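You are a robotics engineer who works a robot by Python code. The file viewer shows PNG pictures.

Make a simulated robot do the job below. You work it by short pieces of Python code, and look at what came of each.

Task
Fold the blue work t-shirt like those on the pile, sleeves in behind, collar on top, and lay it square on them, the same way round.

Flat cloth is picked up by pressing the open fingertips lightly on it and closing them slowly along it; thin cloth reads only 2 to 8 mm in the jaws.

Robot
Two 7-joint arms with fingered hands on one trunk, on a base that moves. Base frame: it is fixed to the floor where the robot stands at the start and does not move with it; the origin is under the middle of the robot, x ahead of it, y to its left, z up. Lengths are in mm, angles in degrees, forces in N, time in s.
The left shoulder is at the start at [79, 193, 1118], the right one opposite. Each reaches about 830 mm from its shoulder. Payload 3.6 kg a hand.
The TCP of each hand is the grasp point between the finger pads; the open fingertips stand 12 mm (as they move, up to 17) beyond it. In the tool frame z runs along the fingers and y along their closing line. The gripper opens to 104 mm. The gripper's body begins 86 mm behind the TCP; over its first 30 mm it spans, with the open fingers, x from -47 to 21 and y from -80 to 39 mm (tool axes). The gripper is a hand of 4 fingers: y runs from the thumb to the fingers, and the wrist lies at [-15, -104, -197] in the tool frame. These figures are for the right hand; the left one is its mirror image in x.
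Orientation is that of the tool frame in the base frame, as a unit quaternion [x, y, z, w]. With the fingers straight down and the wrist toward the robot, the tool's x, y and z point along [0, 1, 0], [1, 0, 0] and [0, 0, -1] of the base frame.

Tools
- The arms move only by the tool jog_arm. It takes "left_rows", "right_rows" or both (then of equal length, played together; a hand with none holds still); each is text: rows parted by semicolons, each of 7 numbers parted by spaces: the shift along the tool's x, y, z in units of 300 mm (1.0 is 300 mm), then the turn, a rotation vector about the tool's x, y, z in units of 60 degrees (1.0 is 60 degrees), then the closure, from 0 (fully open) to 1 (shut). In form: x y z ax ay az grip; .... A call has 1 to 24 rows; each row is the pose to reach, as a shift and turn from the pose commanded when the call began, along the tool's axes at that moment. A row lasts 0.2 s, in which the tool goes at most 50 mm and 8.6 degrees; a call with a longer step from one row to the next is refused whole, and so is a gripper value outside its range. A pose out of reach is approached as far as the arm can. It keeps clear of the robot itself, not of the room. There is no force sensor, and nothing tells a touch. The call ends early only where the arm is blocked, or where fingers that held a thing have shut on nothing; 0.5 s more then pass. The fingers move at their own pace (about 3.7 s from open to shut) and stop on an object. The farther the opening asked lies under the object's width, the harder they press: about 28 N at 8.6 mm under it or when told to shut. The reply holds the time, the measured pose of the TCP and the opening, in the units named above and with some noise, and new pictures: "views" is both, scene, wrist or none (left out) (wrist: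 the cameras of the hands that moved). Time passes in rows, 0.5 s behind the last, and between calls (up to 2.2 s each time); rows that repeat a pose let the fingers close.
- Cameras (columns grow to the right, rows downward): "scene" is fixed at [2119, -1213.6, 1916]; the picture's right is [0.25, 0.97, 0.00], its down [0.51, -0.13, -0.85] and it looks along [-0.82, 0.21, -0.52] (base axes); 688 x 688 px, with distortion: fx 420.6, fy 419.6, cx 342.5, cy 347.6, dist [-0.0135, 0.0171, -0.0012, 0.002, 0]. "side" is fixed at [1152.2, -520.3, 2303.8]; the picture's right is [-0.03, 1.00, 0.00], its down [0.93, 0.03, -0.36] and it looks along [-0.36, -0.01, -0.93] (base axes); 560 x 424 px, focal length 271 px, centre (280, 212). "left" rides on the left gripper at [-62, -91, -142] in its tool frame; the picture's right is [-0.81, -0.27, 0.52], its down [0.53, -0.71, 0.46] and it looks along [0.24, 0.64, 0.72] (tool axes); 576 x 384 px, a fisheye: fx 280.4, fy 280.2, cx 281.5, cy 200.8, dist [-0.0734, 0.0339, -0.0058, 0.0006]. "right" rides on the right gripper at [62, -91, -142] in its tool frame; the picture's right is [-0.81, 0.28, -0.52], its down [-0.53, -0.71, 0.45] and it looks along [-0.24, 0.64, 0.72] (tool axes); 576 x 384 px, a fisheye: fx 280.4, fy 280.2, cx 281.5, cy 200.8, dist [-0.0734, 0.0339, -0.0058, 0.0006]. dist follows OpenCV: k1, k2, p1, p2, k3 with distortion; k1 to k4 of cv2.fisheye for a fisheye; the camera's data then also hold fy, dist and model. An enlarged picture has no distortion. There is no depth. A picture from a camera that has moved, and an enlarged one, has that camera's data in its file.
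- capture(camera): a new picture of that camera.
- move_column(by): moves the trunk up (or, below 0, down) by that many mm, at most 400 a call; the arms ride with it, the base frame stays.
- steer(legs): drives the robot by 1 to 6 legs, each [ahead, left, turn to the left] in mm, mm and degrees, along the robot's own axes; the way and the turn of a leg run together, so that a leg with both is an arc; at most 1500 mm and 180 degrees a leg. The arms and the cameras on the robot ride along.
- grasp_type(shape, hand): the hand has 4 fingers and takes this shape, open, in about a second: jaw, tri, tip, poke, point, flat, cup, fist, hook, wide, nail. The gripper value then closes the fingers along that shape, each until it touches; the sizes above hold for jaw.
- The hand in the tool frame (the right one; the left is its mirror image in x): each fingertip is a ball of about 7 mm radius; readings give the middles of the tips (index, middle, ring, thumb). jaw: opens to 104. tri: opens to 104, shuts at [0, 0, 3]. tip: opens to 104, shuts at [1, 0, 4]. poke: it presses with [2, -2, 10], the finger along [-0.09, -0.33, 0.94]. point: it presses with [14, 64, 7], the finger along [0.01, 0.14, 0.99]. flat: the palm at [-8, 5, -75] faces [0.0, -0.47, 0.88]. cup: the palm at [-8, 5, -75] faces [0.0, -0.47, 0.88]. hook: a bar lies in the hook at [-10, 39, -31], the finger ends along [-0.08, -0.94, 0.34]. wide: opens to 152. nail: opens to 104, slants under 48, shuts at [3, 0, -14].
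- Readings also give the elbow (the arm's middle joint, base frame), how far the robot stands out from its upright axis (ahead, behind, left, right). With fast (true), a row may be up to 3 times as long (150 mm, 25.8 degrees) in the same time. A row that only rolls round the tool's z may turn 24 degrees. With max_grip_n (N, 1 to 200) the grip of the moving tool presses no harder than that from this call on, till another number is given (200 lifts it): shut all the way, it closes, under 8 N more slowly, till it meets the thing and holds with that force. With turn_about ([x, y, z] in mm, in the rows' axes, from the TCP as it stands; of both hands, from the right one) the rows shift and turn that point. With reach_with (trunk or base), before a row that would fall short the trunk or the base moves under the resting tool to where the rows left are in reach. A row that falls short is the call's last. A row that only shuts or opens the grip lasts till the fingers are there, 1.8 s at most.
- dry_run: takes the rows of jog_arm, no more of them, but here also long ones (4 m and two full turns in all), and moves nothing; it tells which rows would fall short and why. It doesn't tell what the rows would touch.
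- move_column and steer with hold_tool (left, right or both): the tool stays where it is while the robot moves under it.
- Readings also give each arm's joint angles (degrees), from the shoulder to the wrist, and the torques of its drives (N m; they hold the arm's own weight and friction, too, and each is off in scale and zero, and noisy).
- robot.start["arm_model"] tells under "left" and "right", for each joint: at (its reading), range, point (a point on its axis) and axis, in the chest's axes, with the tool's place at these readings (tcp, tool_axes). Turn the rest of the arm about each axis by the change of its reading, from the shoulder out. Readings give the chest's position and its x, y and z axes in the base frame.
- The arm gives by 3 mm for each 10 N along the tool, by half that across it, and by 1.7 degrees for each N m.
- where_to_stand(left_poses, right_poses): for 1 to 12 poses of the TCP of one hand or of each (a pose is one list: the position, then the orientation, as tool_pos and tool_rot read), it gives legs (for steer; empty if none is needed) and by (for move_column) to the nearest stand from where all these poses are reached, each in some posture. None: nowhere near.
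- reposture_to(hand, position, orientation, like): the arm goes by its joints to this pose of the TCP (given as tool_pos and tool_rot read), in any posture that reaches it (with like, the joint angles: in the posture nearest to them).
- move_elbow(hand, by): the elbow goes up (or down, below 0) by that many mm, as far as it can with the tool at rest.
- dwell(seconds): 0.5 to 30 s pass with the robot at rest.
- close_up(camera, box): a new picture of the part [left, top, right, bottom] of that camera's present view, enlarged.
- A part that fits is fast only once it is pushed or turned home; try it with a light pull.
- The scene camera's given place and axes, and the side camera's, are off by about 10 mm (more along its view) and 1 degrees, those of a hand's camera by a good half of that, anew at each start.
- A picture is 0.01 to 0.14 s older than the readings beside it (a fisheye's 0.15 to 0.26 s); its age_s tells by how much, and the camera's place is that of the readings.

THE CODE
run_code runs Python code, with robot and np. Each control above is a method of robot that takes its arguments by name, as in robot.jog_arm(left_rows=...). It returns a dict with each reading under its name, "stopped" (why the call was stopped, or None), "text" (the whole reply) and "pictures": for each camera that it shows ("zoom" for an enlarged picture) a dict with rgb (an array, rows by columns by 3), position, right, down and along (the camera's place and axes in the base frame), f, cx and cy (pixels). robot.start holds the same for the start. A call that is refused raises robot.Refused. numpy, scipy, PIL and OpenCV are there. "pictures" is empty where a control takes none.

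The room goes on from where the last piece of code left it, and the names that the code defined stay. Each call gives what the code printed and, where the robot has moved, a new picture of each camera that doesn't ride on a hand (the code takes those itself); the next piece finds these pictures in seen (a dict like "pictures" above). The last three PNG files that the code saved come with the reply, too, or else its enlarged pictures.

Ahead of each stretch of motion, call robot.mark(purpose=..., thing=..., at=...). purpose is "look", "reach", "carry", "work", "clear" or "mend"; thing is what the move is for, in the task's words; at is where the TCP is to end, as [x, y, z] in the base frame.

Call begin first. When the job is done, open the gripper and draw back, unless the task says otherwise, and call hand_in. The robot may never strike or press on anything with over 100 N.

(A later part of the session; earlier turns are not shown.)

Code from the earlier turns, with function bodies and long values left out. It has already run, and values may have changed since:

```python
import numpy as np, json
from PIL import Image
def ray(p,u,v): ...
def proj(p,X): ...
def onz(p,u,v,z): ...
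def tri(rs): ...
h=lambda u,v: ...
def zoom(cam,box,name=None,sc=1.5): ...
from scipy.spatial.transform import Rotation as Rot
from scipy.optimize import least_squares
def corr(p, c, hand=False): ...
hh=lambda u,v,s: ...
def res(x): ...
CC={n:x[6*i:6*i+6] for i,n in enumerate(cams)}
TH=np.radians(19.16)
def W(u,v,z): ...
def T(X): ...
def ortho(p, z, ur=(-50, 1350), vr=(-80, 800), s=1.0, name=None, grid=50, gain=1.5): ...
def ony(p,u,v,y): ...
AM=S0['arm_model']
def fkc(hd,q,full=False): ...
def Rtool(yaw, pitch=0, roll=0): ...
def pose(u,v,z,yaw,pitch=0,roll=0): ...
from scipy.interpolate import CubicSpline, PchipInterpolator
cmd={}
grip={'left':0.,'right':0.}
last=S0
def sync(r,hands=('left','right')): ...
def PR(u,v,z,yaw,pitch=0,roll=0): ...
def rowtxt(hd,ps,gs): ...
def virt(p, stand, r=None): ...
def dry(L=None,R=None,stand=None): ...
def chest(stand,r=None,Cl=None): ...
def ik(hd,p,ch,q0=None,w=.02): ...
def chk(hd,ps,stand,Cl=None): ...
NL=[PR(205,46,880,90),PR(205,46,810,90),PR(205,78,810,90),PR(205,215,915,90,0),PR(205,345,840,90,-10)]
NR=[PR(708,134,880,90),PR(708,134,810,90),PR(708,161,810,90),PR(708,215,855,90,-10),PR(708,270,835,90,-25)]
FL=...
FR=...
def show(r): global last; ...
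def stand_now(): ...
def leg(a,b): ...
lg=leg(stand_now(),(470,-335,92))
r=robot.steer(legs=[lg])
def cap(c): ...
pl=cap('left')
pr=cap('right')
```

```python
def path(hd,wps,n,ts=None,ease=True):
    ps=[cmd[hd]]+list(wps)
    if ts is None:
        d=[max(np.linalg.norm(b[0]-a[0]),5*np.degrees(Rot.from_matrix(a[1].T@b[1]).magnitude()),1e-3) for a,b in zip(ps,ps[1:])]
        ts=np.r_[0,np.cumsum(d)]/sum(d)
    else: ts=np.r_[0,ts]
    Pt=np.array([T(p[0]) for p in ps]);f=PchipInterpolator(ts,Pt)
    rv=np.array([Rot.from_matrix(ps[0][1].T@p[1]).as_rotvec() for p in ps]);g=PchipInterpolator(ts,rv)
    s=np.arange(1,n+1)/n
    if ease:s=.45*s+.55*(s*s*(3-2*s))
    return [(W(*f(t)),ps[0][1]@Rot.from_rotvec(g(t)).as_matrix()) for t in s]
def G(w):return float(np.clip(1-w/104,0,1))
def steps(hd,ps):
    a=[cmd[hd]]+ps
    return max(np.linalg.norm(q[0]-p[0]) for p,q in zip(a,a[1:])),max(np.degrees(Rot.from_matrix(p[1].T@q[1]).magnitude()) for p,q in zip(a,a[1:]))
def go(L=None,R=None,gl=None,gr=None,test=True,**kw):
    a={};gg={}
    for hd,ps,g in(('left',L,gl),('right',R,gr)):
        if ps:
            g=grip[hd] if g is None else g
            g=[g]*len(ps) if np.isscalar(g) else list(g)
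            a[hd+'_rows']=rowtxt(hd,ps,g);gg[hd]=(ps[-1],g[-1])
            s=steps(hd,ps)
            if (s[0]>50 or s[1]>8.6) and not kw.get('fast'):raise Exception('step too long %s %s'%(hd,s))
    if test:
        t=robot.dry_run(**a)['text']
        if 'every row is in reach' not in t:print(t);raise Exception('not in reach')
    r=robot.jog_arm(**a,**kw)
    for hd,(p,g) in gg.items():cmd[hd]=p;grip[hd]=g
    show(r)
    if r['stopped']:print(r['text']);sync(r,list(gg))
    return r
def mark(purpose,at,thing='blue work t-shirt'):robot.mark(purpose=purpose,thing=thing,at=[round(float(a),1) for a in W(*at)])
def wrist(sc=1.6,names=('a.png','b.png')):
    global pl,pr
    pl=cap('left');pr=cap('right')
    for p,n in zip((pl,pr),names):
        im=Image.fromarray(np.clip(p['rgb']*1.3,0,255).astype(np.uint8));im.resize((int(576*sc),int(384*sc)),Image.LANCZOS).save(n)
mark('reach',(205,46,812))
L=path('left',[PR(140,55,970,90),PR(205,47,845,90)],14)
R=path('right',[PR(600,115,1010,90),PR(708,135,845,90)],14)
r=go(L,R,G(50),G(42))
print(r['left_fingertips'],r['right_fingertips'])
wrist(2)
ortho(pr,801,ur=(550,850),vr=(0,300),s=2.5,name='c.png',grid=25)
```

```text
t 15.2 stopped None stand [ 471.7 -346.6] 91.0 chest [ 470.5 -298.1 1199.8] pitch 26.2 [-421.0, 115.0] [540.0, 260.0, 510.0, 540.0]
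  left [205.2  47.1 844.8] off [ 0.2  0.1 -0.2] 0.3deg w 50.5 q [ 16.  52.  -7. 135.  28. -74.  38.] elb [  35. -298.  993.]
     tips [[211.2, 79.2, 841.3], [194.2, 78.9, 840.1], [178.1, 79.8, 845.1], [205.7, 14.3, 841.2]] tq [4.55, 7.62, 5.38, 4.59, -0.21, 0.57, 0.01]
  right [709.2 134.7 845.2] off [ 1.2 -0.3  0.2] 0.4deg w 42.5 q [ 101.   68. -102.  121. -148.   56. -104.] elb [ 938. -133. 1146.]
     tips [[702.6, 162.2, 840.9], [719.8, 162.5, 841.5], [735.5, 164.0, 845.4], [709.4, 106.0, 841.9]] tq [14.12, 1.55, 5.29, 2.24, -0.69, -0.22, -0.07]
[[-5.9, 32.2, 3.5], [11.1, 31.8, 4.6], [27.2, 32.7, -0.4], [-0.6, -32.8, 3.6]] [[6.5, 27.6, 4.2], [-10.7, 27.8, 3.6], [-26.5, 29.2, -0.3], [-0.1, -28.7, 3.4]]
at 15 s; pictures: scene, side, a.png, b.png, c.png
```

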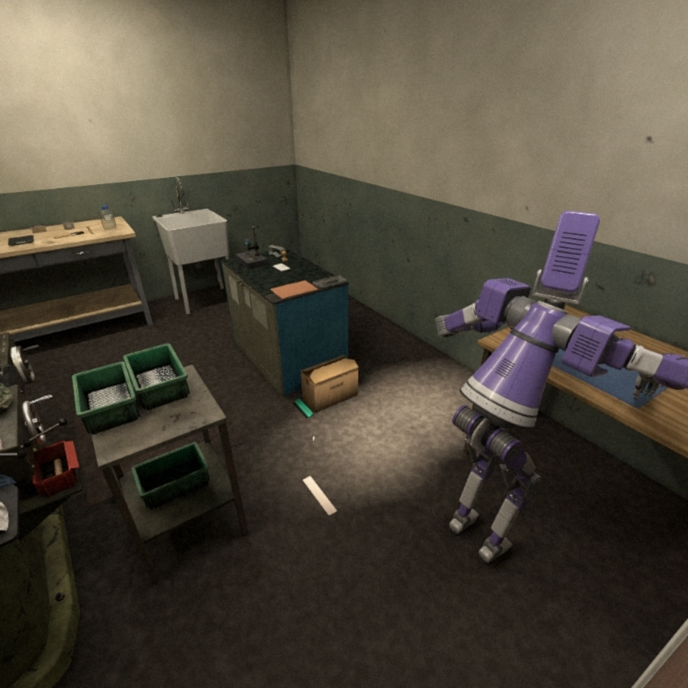

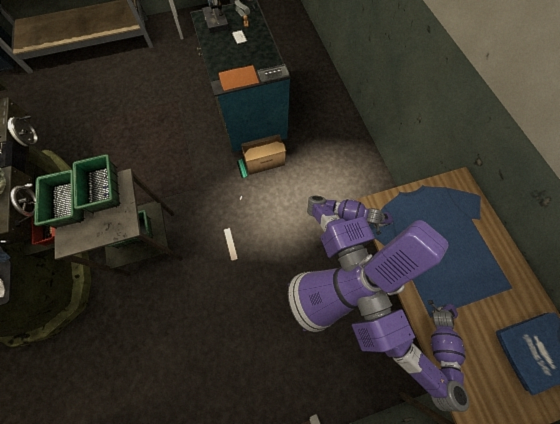

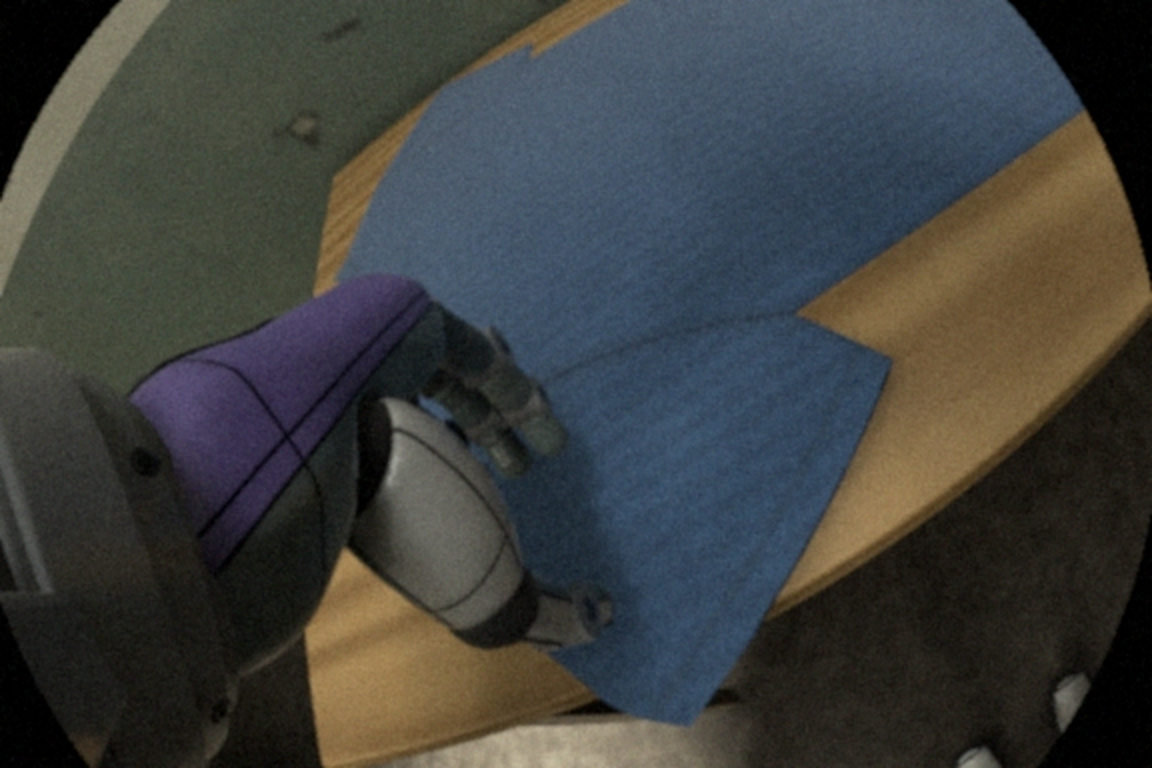

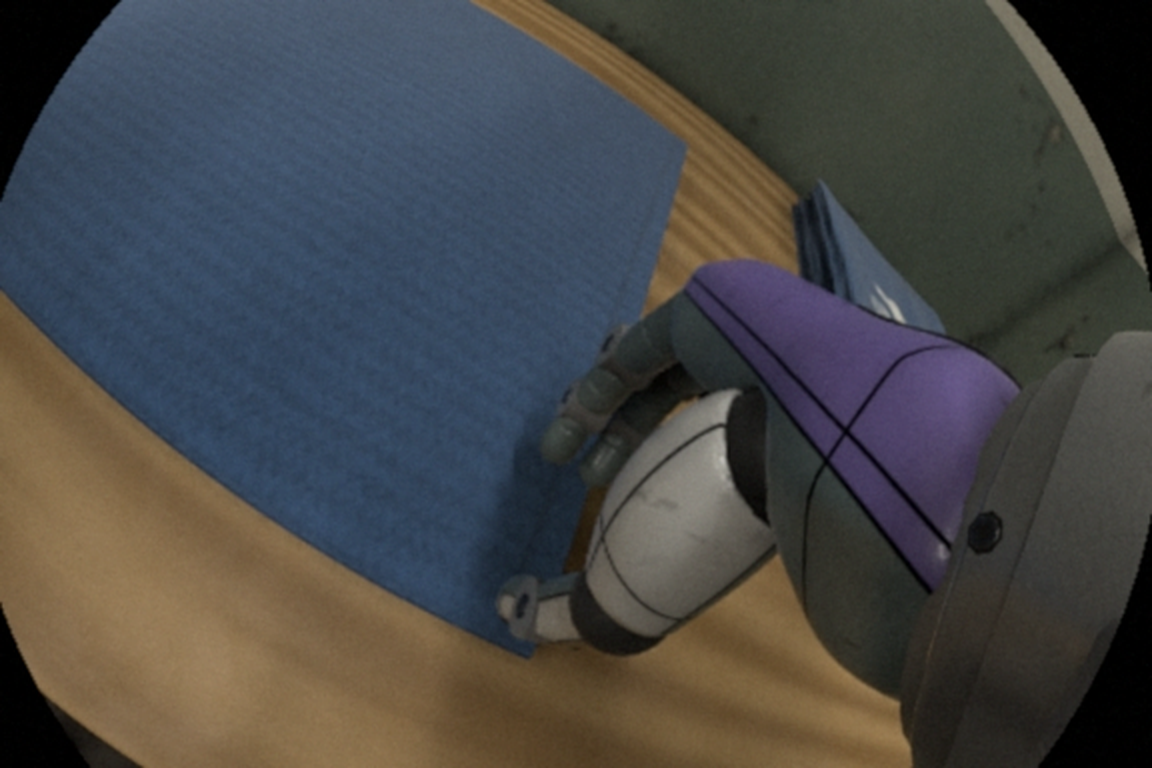

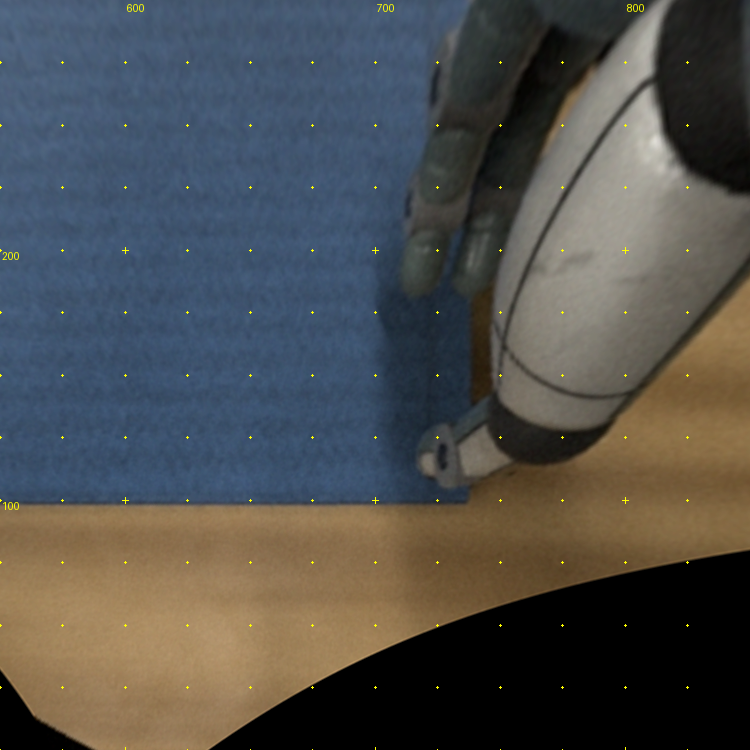

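```python
L=path('left',[PR(205,47,811,90)],4)
R=path('right',[PR(708,135,811,90)],4)
r=go(L,R)
wrist(2)
```

```text
t 16.5 stopped None stand [ 471.7 -346.6] 91.0 chest [ 470.5 -298.1 1198.2] pitch 26.3 [-421.0, 115.0] [540.0, 260.0, 500.0, 540.0]
  left [204.9  47.1 812. ] off [-0.1  0.1  1. ] 0.3deg w 50.5 q [ 14.  50.  -9. 131.  24. -69.  36.] elb [  44. -306.  982.]
     tips [[210.9, 79.2, 808.6], [193.9, 78.9, 807.4], [177.8, 79.8, 812.3], [205.4, 14.3, 808.4]] tq [3.79, 6.54, 4.38, 4.45, -0.34, 0.5, -0.02]
  right [708.1 135.4 812.7] off [0.1 0.4 1.7] 0.2deg w 42.5 q [  98.   66. -105.  118. -153.   53. -100.] elb [ 933. -126. 1134.]
     tips [[701.5, 163.0, 808.5], [719.4, 162.5, 809.9], [734.5, 164.7, 813.0], [708.3, 106.7, 809.3]] tq [12.0, 1.58, 4.59, 1.35, -0.54, -0.07, -0.14]
at 17 s; pictures: scene, side, a.png, b.png
```

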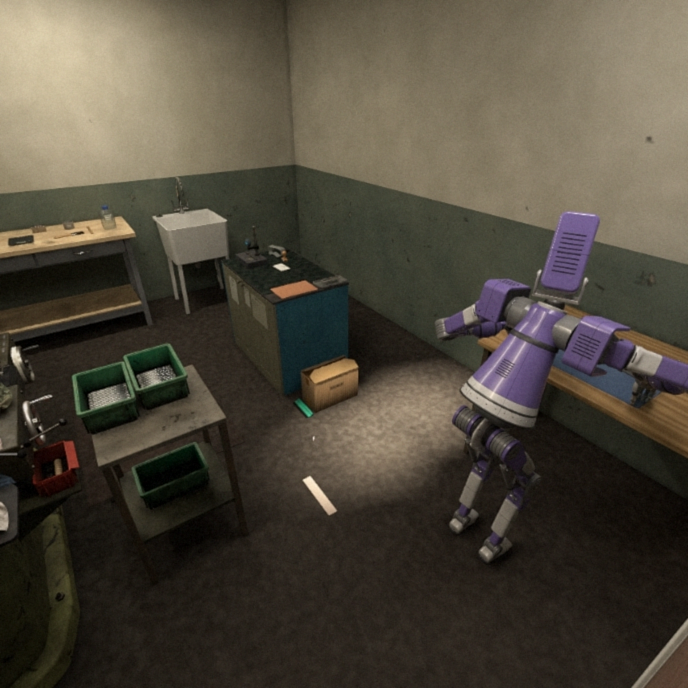

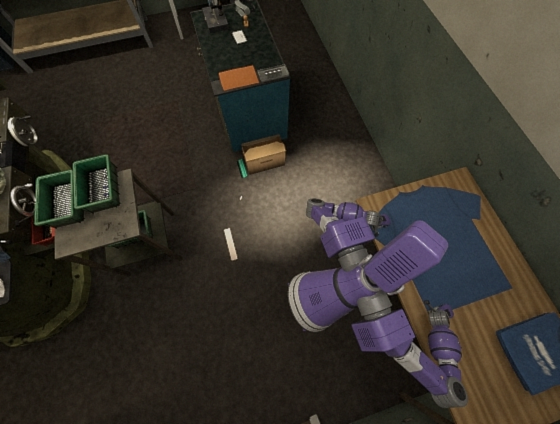

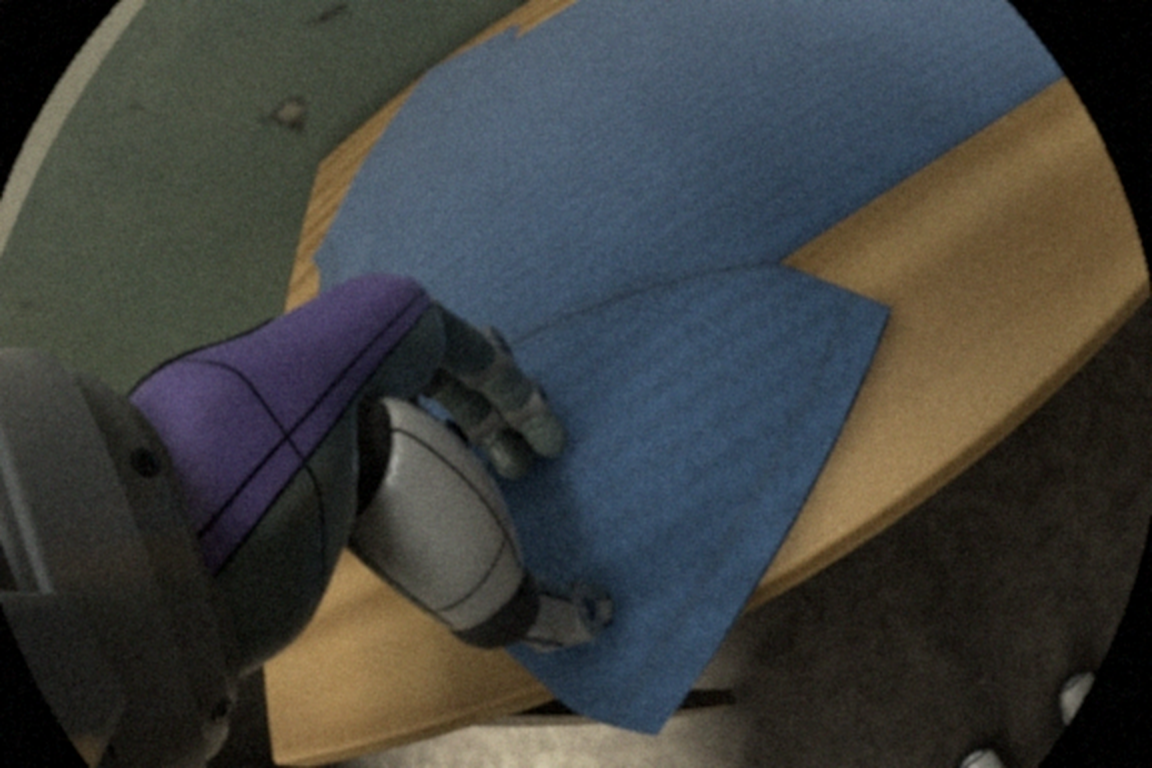

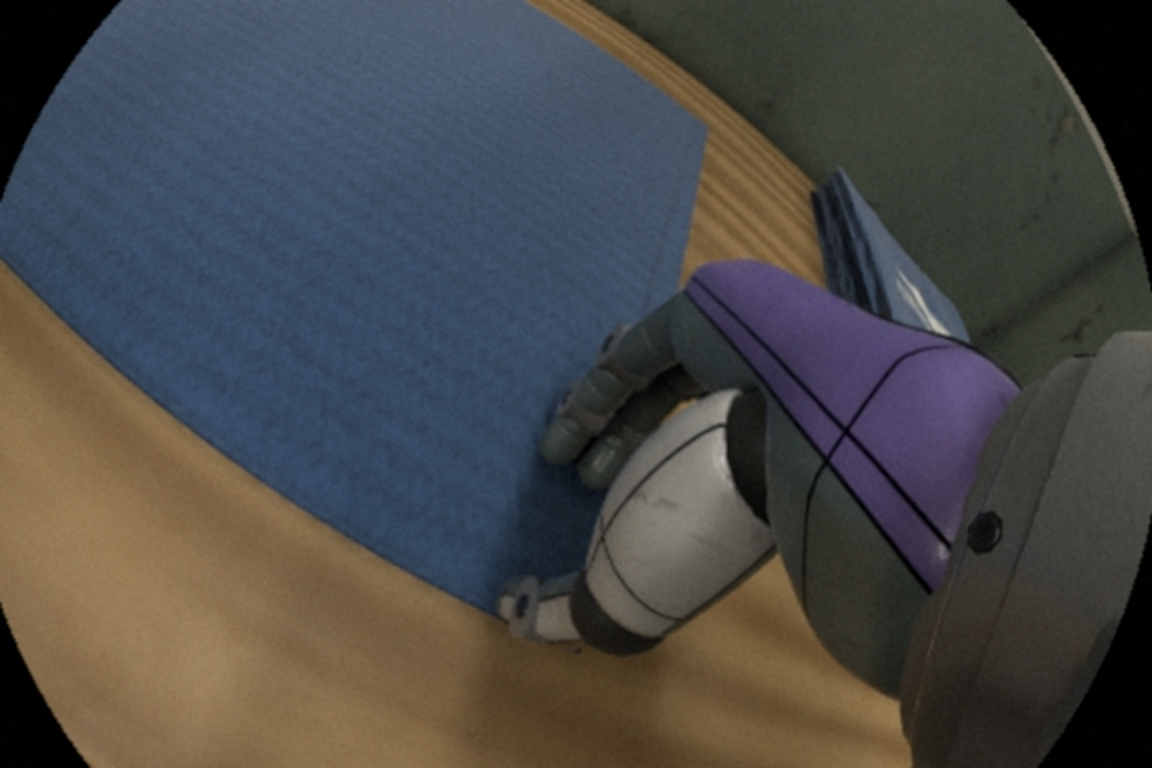

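```python
mark('work',(205,70,810))
def pinch(u,v,z,yaw,w0,keep,n=10,wend=4,pitch=0,roll=0):
    # keep=+1: fingers stay put, -1: thumb stays put, 0: both move
    ps=[];gs=[];d=np.array([np.cos(np.radians(yaw)),np.sin(np.radians(yaw))])
    for i in range(n+1):
        w=w0*(1-i/n);s=keep*(w0-max(w,wend))/2
        ps.append(PR(u+d[0]*s,v+d[1]*s,z,yaw,pitch,roll));gs.append(G(w))
    return ps+[ps[-1]]*2,gs+[1.,1.]
L,gl=pinch(205,47,809.5,90,50,1);R,gr=pinch(708,135,810,90,42,1)
r=go(L,R,gl,gr)
wrist(2)
```

```text
t 20.1 stopped None stand [ 471.7 -346.6] 91.0 chest [ 470.6 -298.7 1198.2] pitch 26.3 [-421.0, 115.0] [540.0, 260.0, 500.0, 530.0]
  left [206.   70.2 811.7] off [1.  0.2 2.2] 0.3deg w 0.0 q [ 20.  48. -12. 127.  25. -70.  35.] elb [  50. -285.  973.]
     tips [[213.6, 76.1, 807.0], [195.5, 74.9, 808.1], [179.1, 70.4, 810.0], [204.7, 73.7, 810.3]] tq [4.33, 7.2, 4.35, 3.61, -0.11, 0.13, 0.01]
  right [707.5 153.8 812.6] off [-0.5 -0.2  2.6] 0.2deg w 3.2 q [  98.   64. -104.  114. -151.   52. -102.] elb [ 926. -115. 1132.]
     tips [[701.9, 162.0, 809.1], [719.4, 161.8, 809.9], [734.3, 156.8, 810.9], [709.0, 150.7, 812.5]] tq [11.0, 1.8, 3.54, 0.98, -0.3, 0.23, -0.16]
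at 20 s; pictures: scene, side, a.png, b.png
```

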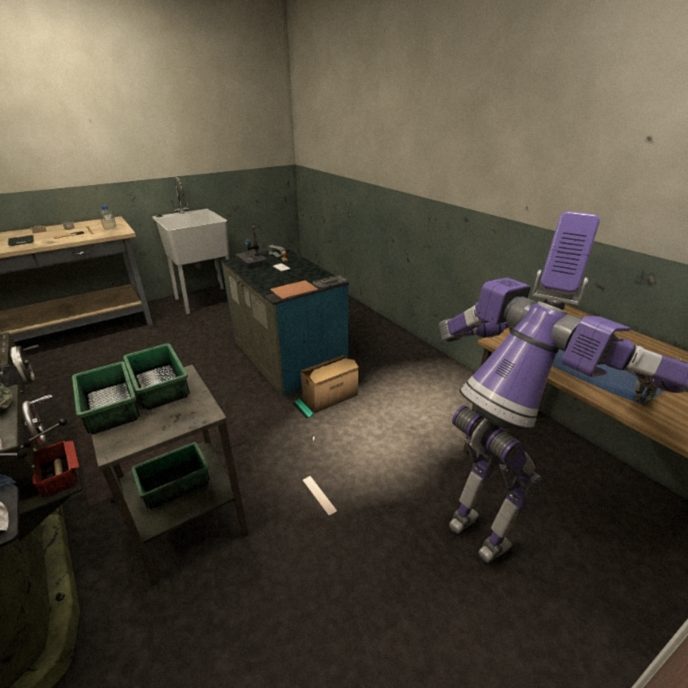

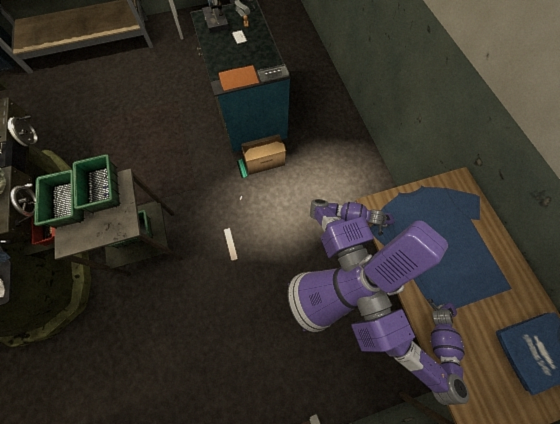

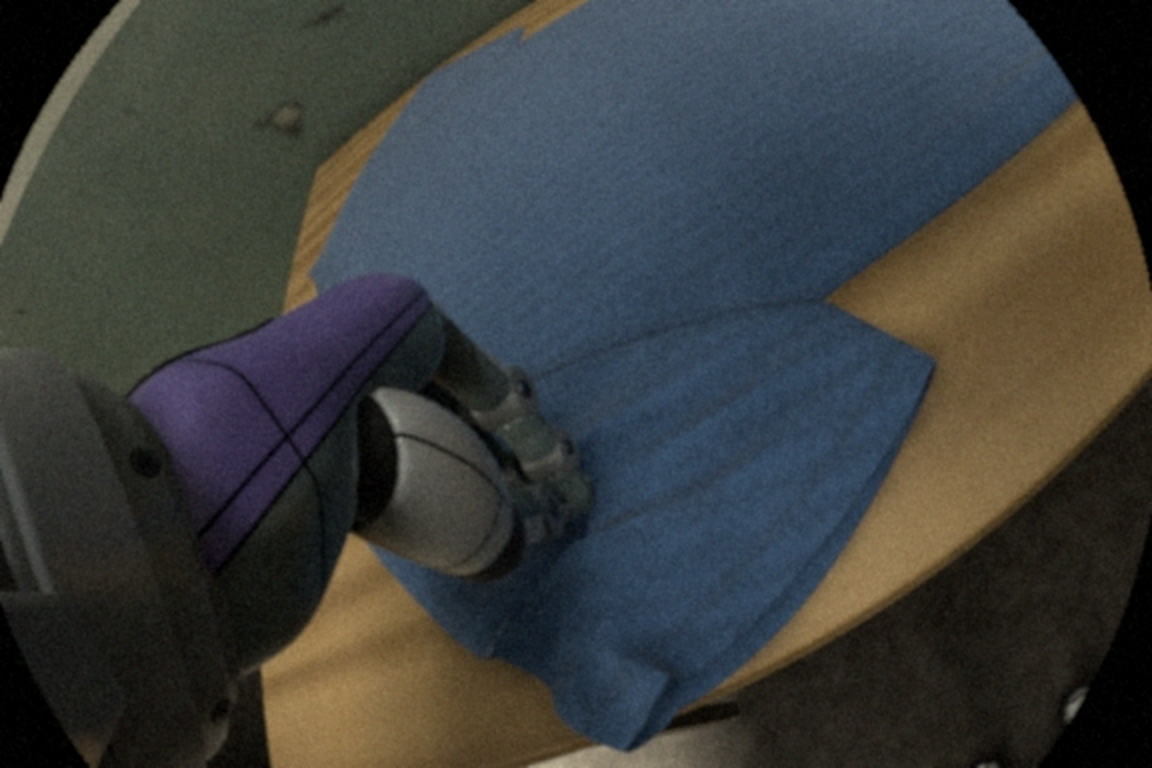

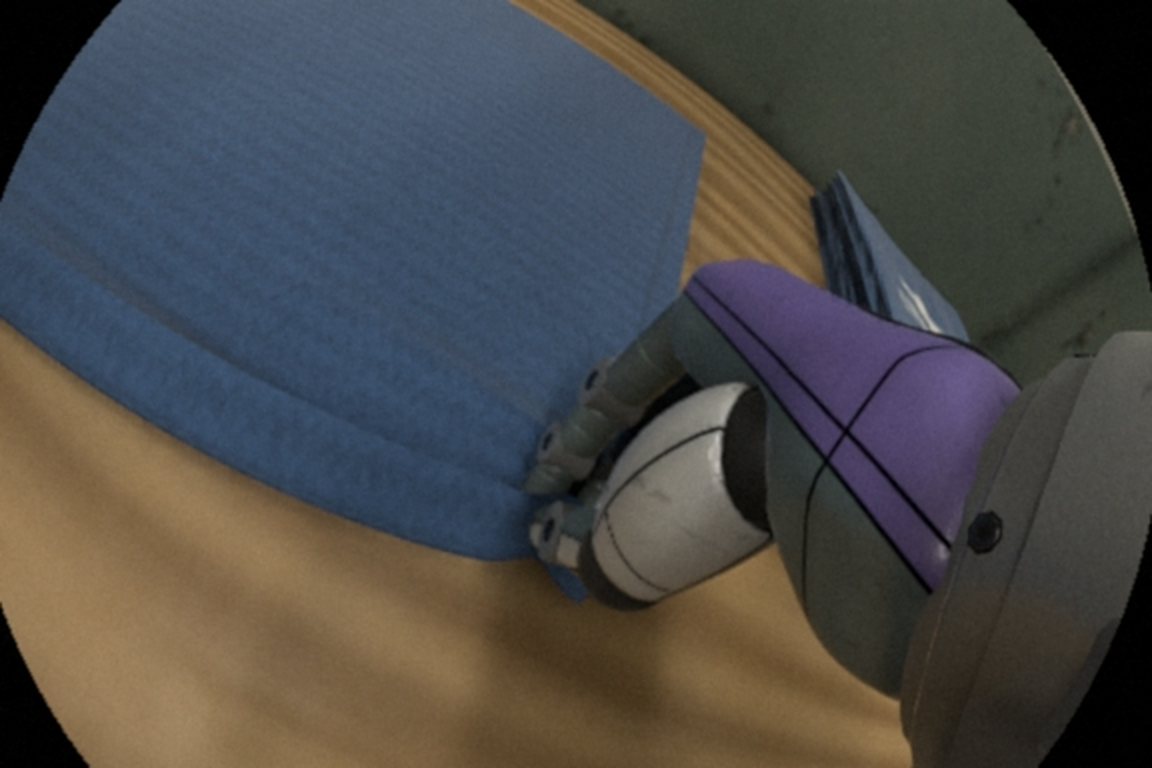

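```python
def wz(cam,box,name,sc=1.6,gain=1.6):
    Z=robot.close_up(camera=cam,box=box)['pictures']['zoom']
    im=Image.fromarray(np.clip(Z['rgb']*gain,0,255).astype(np.uint8));im.resize((int(im.width*sc),int(im.height*sc)),Image.LANCZOS).save(name)
    return corr(Z,CC[cam])
_=wz('left',[200,190,380,384],'a.png');_=wz('right',[210,180,350,320],'b.png')
_=wz('side',[355,195,415,255],'c.png')
```

```text
at 20 s; pictures: a.png, b.png, c.png
```

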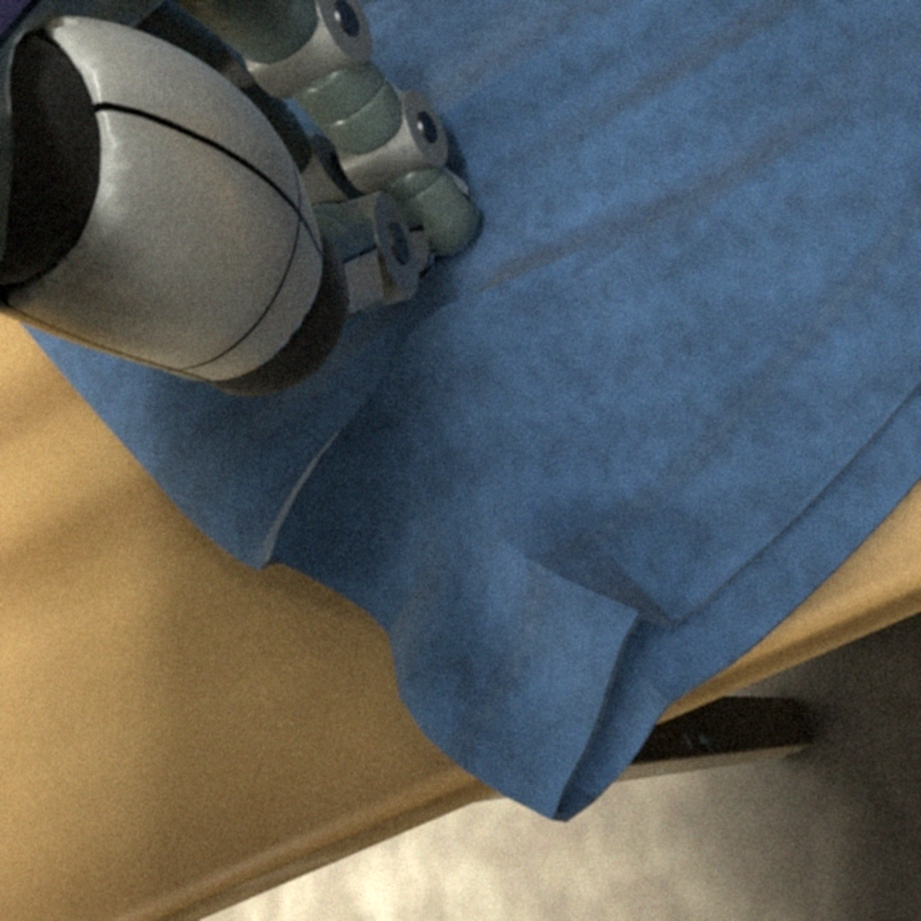

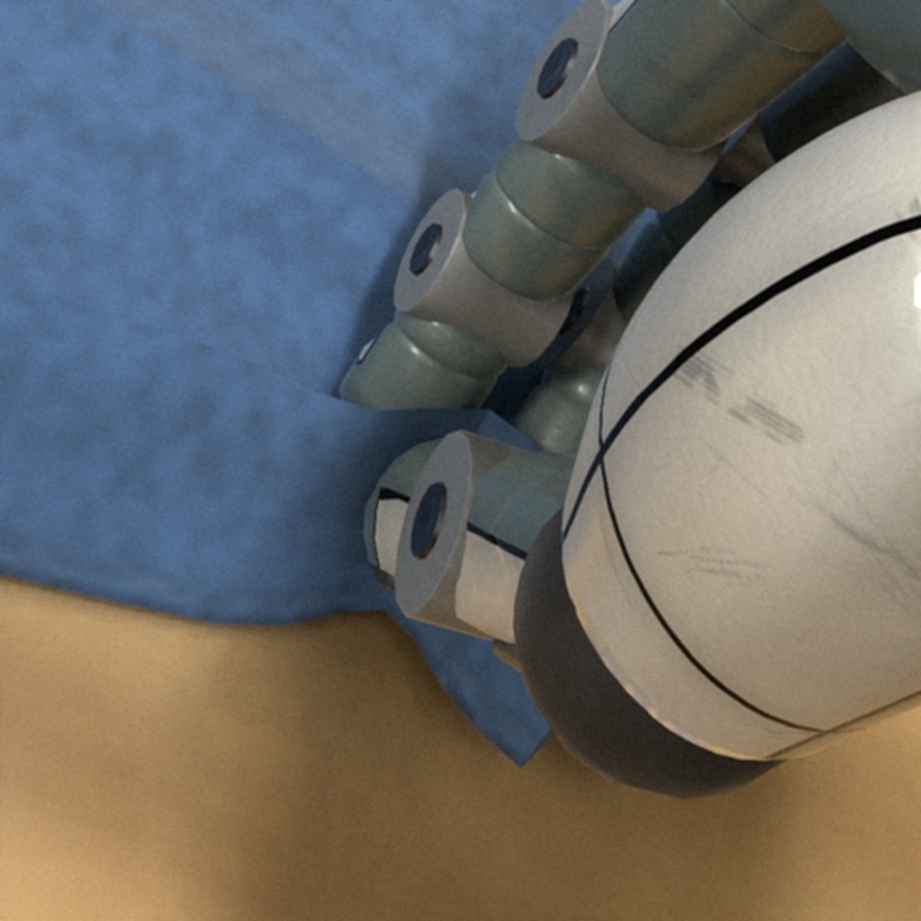

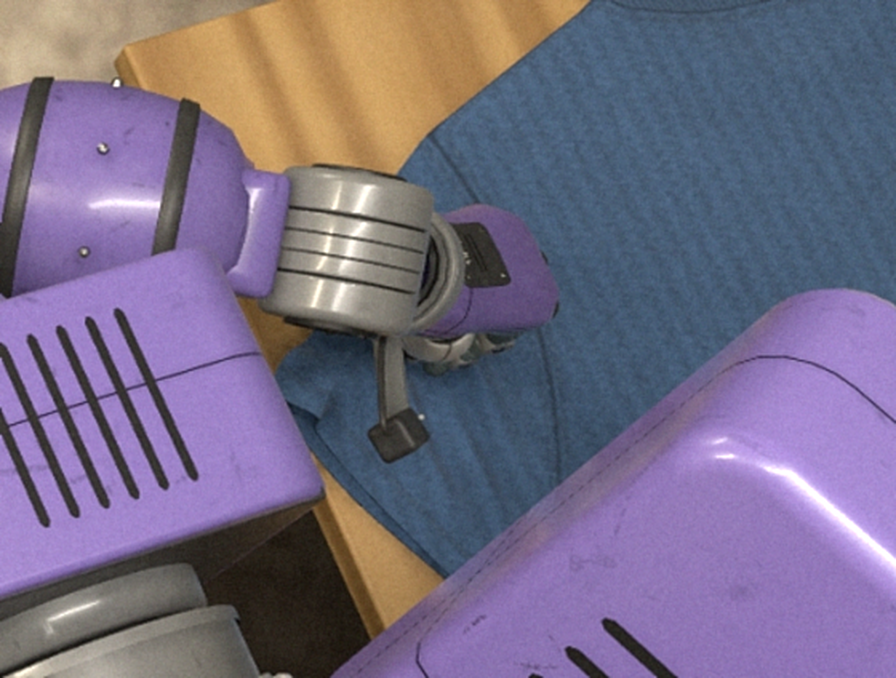

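```python
L=path('left',[PR(205,78,842,90)],4)
R=path('right',[PR(708,160,832,90)],4)
r=go(L,R)
wrist(2)
_=wz('left',[200,190,380,384],'c.png')
```

```text
t 21.5 stopped None stand [ 471.7 -346.6] 91.0 chest [ 470.5 -297.7 1198.1] pitch 26.4 [-421.0, 115.0] [550.0, 260.0, 500.0, 530.0]
  left [204.7  78.5 842.9] off [-0.3  0.5  0.9] 0.3deg w 0.0 q [ 24.  49. -10. 129.  29. -75.  35.] elb [  45. -270.  980.]
     tips [[211.0, 77.1, 841.2], [194.1, 71.4, 845.1], [177.8, 82.3, 841.9], [203.0, 89.0, 845.5]] tq [5.86, 7.32, 5.41, 4.65, -0.25, 0.58, 0.03]
  right [708.3 159.5 832.1] off [ 0.3 -0.5  0.1] 0.3deg w 0.0 q [ 101.   64. -103.  115. -147.   54. -104.] elb [ 929. -116. 1140.]
     tips [[701.6, 167.4, 828.2], [720.2, 166.6, 828.6], [735.9, 161.7, 832.4], [709.8, 157.1, 831.0]] tq [15.28, 1.87, 5.27, 1.91, -0.68, -0.24, -0.12]
at 22 s; pictures: scene, side, a.png, b.png, c.png
```

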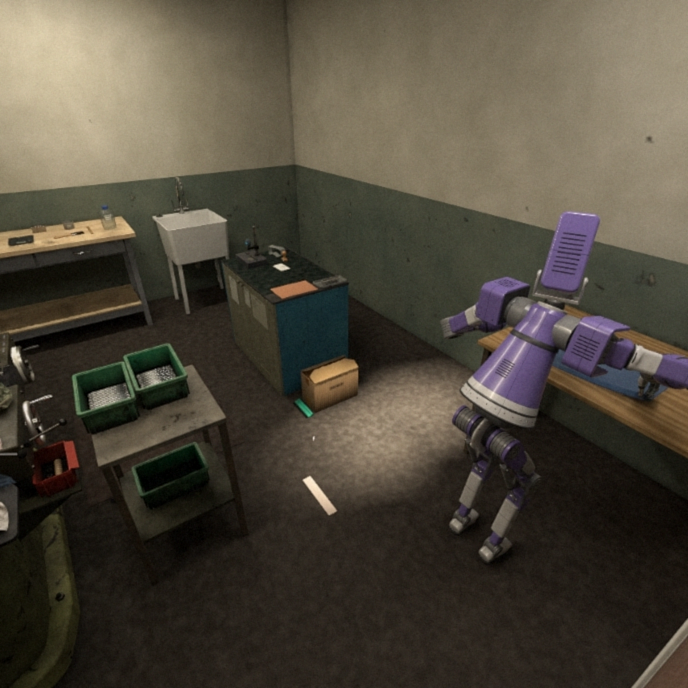

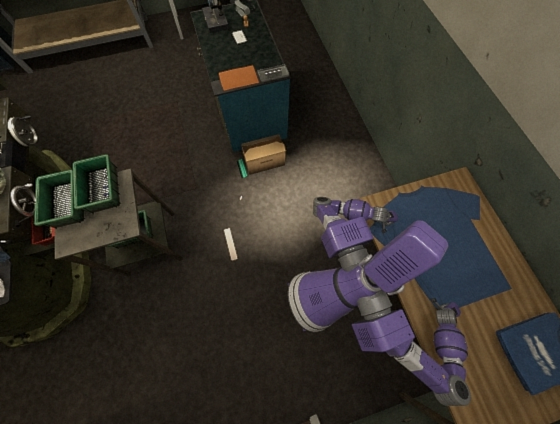

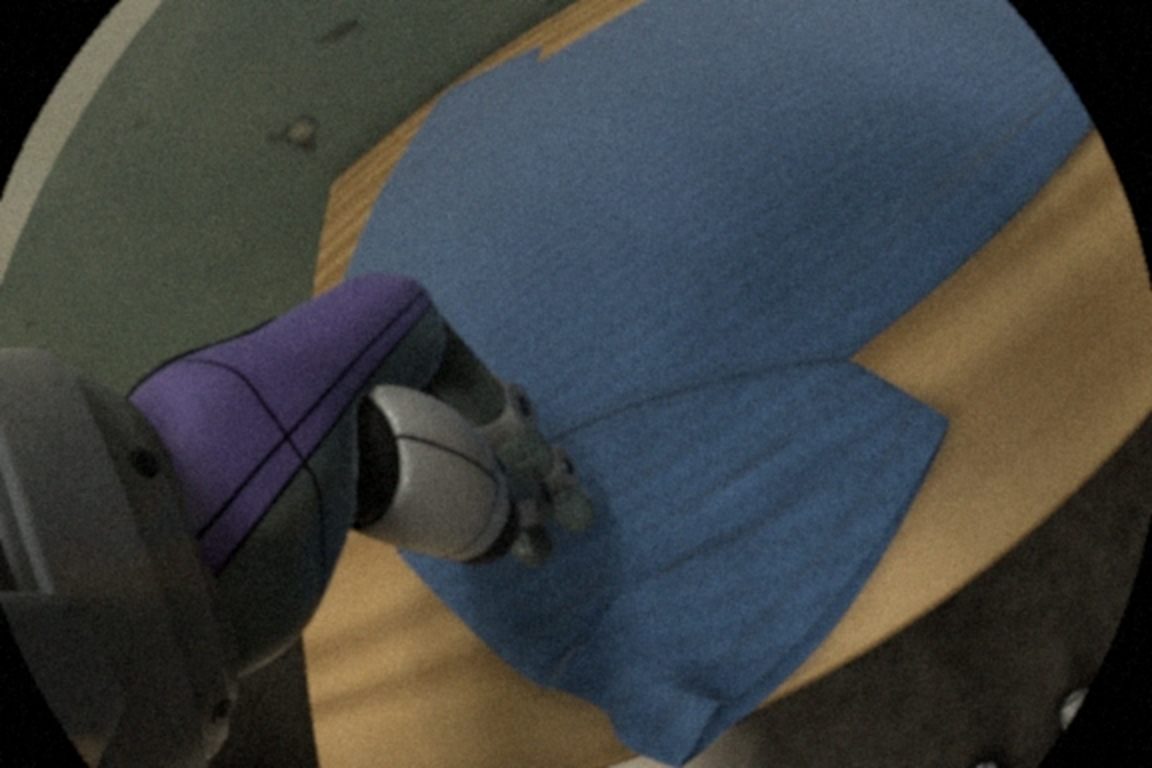

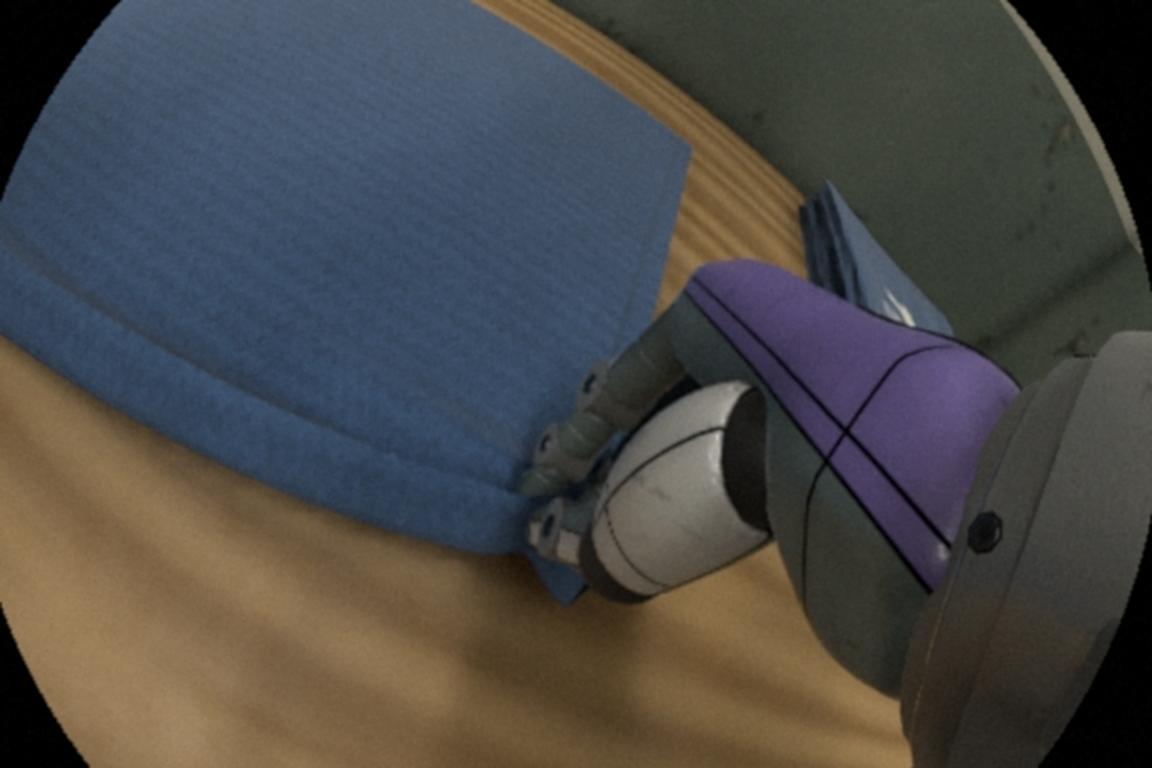

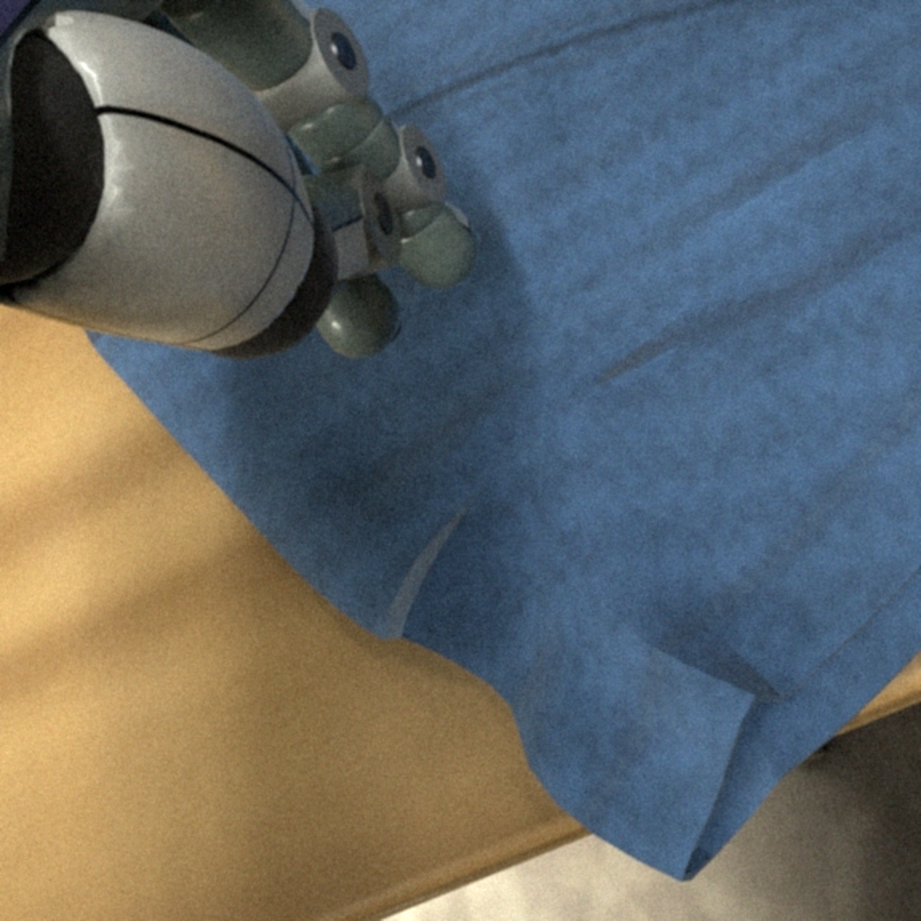

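```python
ortho(pl,802,ur=(50,450),vr=(-60,260),s=2.5,name='a.png',grid=25)
Zq=corr(zoom('side',[350,170,470,260]),CC['side'])
ortho(Zq,802,ur=(0,450),vr=(-60,400),s=2,name='b.png',grid=25)
_=wz('right',[210,180,350,320],'c.png')
```

```text
at 22 s; pictures: a.png, b.png, c.png
```

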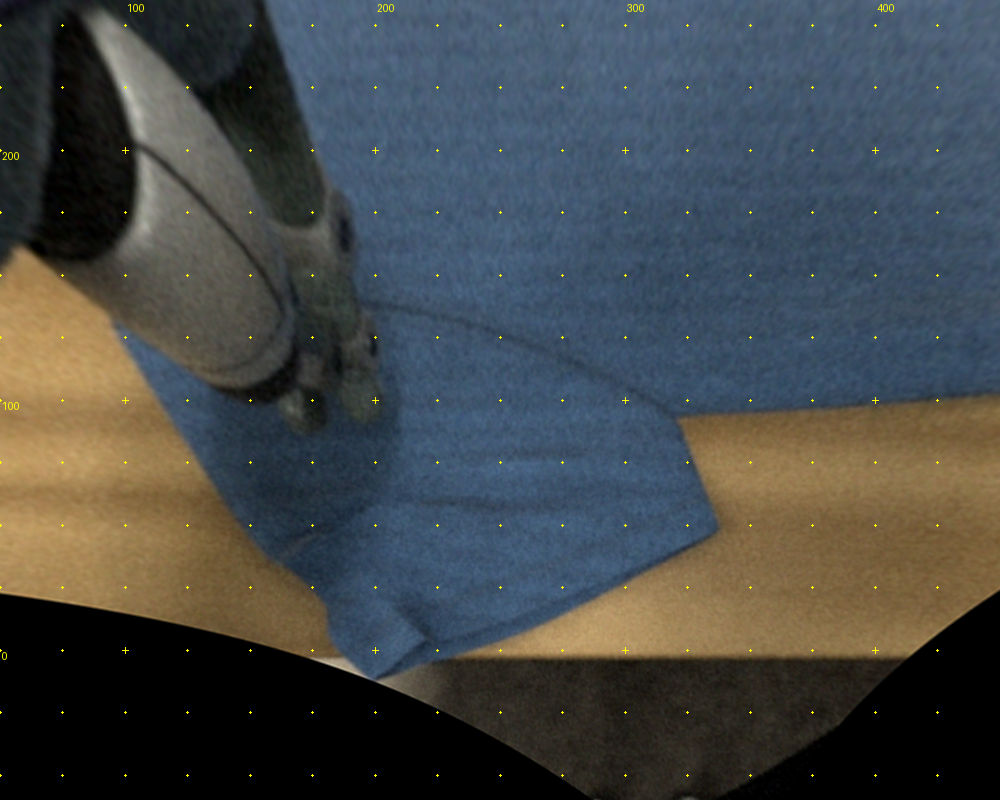

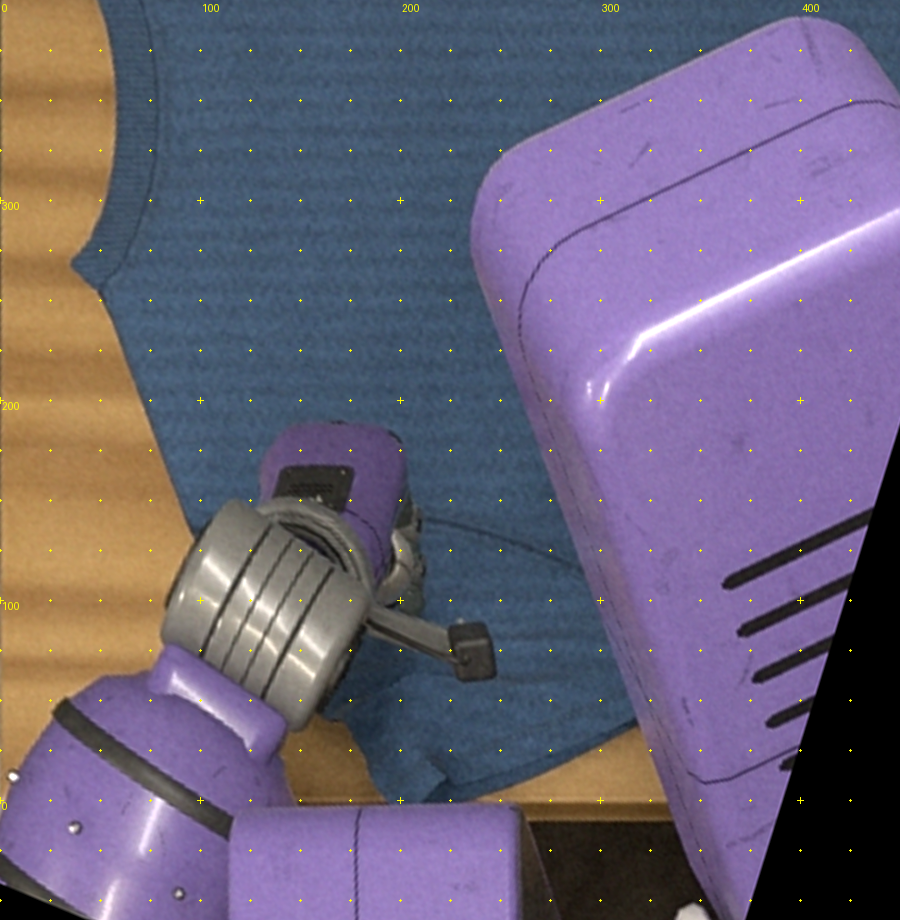

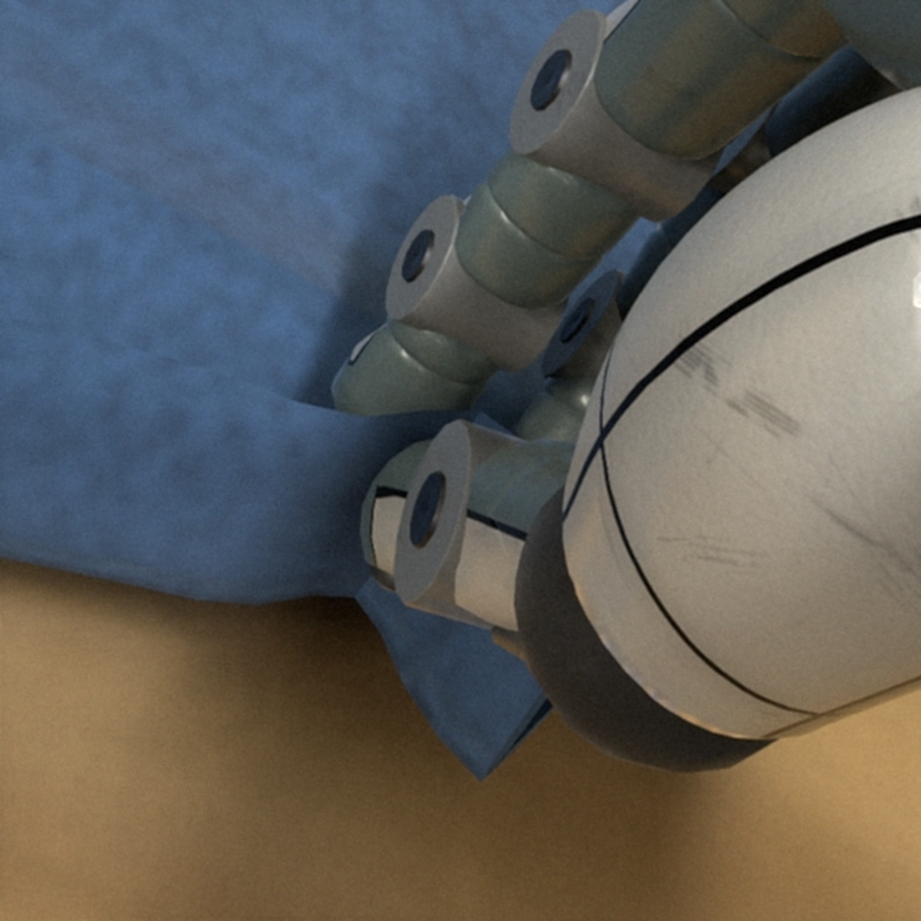

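```python
mark('mend',(190,56,809))
L=path('left',[PR(192,60,836,90),PR(190,56,830,90)],12,ts=[.7,1])
cm=cmd['left'];cmd['left']=L[-1];L+=path('left',[PR(190,56,808.5,90)],5);cmd['left']=cm
r=go(L,None,G(80))
_=wz('left',[200,150,420,384],'a.png')
L=[];gl=[]
for w in np.arange(75,24,-5):
    L.append(PR(190,56+(80-w)/2,808.5,90));gl.append(G(w))
r=go(L,None,gl)
_=wz('left',[200,190,380,384],'b.png')
```

```text
t 25.6 stopped None stand [ 471.7 -346.6] 91.0 chest [ 470.8 -298.1 1198.2] pitch 26.3 [-421.0, 115.0] [550.0, 260.0, 510.0, 530.0]
  left [190.5  57.5 811.3] off [0.5 1.5 2.8] 0.3deg w 79.0 q [ 14.  50.  -7. 128.  27. -67.  34.] elb [  41. -303.  984.]
     tips [[196.7, 101.3, 806.3], [179.5, 102.9, 807.6], [163.3, 100.2, 811.0], [190.4, 13.3, 807.3]] tq [3.05, 7.21, 3.5, 3.14, -0.05, 0.05, -0.04]
  right [708.5 159.1 831.8] off [ 0.5 -0.9 -0.2] 0.3deg w 0.0 q [ 101.   64. -103.  115. -147.   53. -104.] elb [ 929. -116. 1140.]
     tips [[701.8, 167.0, 827.9], [720.4, 166.2, 828.3], [737.0, 160.1, 831.6], [709.9, 156.7, 830.7]] tq [14.56, 1.4, 5.42, 1.51, -0.64, -0.24, -0.15]
t 28.6 stopped None stand [ 471.7 -346.6] 91.0 chest [ 470.7 -298.  1198.1] pitch 26.3 [-421.0, 115.0] [550.0, 260.0, 500.0, 530.0]
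  left [190.6  83.5 809.7] off [ 0.6 -0.   1.2] 0.3deg w 19.5 q [ 21.  48. -11. 124.  28. -68.  32.] elb [  49. -280.  975.]
     tips [[196.1, 97.0, 807.8], [179.5, 97.8, 808.1], [163.5, 98.2, 810.4], [192.3, 81.6, 811.2]] tq [5.27, 7.64, 4.96, 4.38, -0.09, 0.29, 0.03]
  right [708.3 159.3 831.9] off [ 0.3 -0.7 -0.1] 0.2deg w 0.0 q [ 101.   64. -103.  115. -147.   54. -104.] elb [ 929. -116. 1140.]
     tips [[701.6, 167.2, 828.0], [720.2, 166.4, 828.4], [736.8, 160.3, 831.8], [709.8, 156.8, 830.8]] tq [15.39, 1.66, 5.43, 1.73, -0.64, -0.29, -0.08]
at 29 s; pictures: scene, side, a.png, b.png
```

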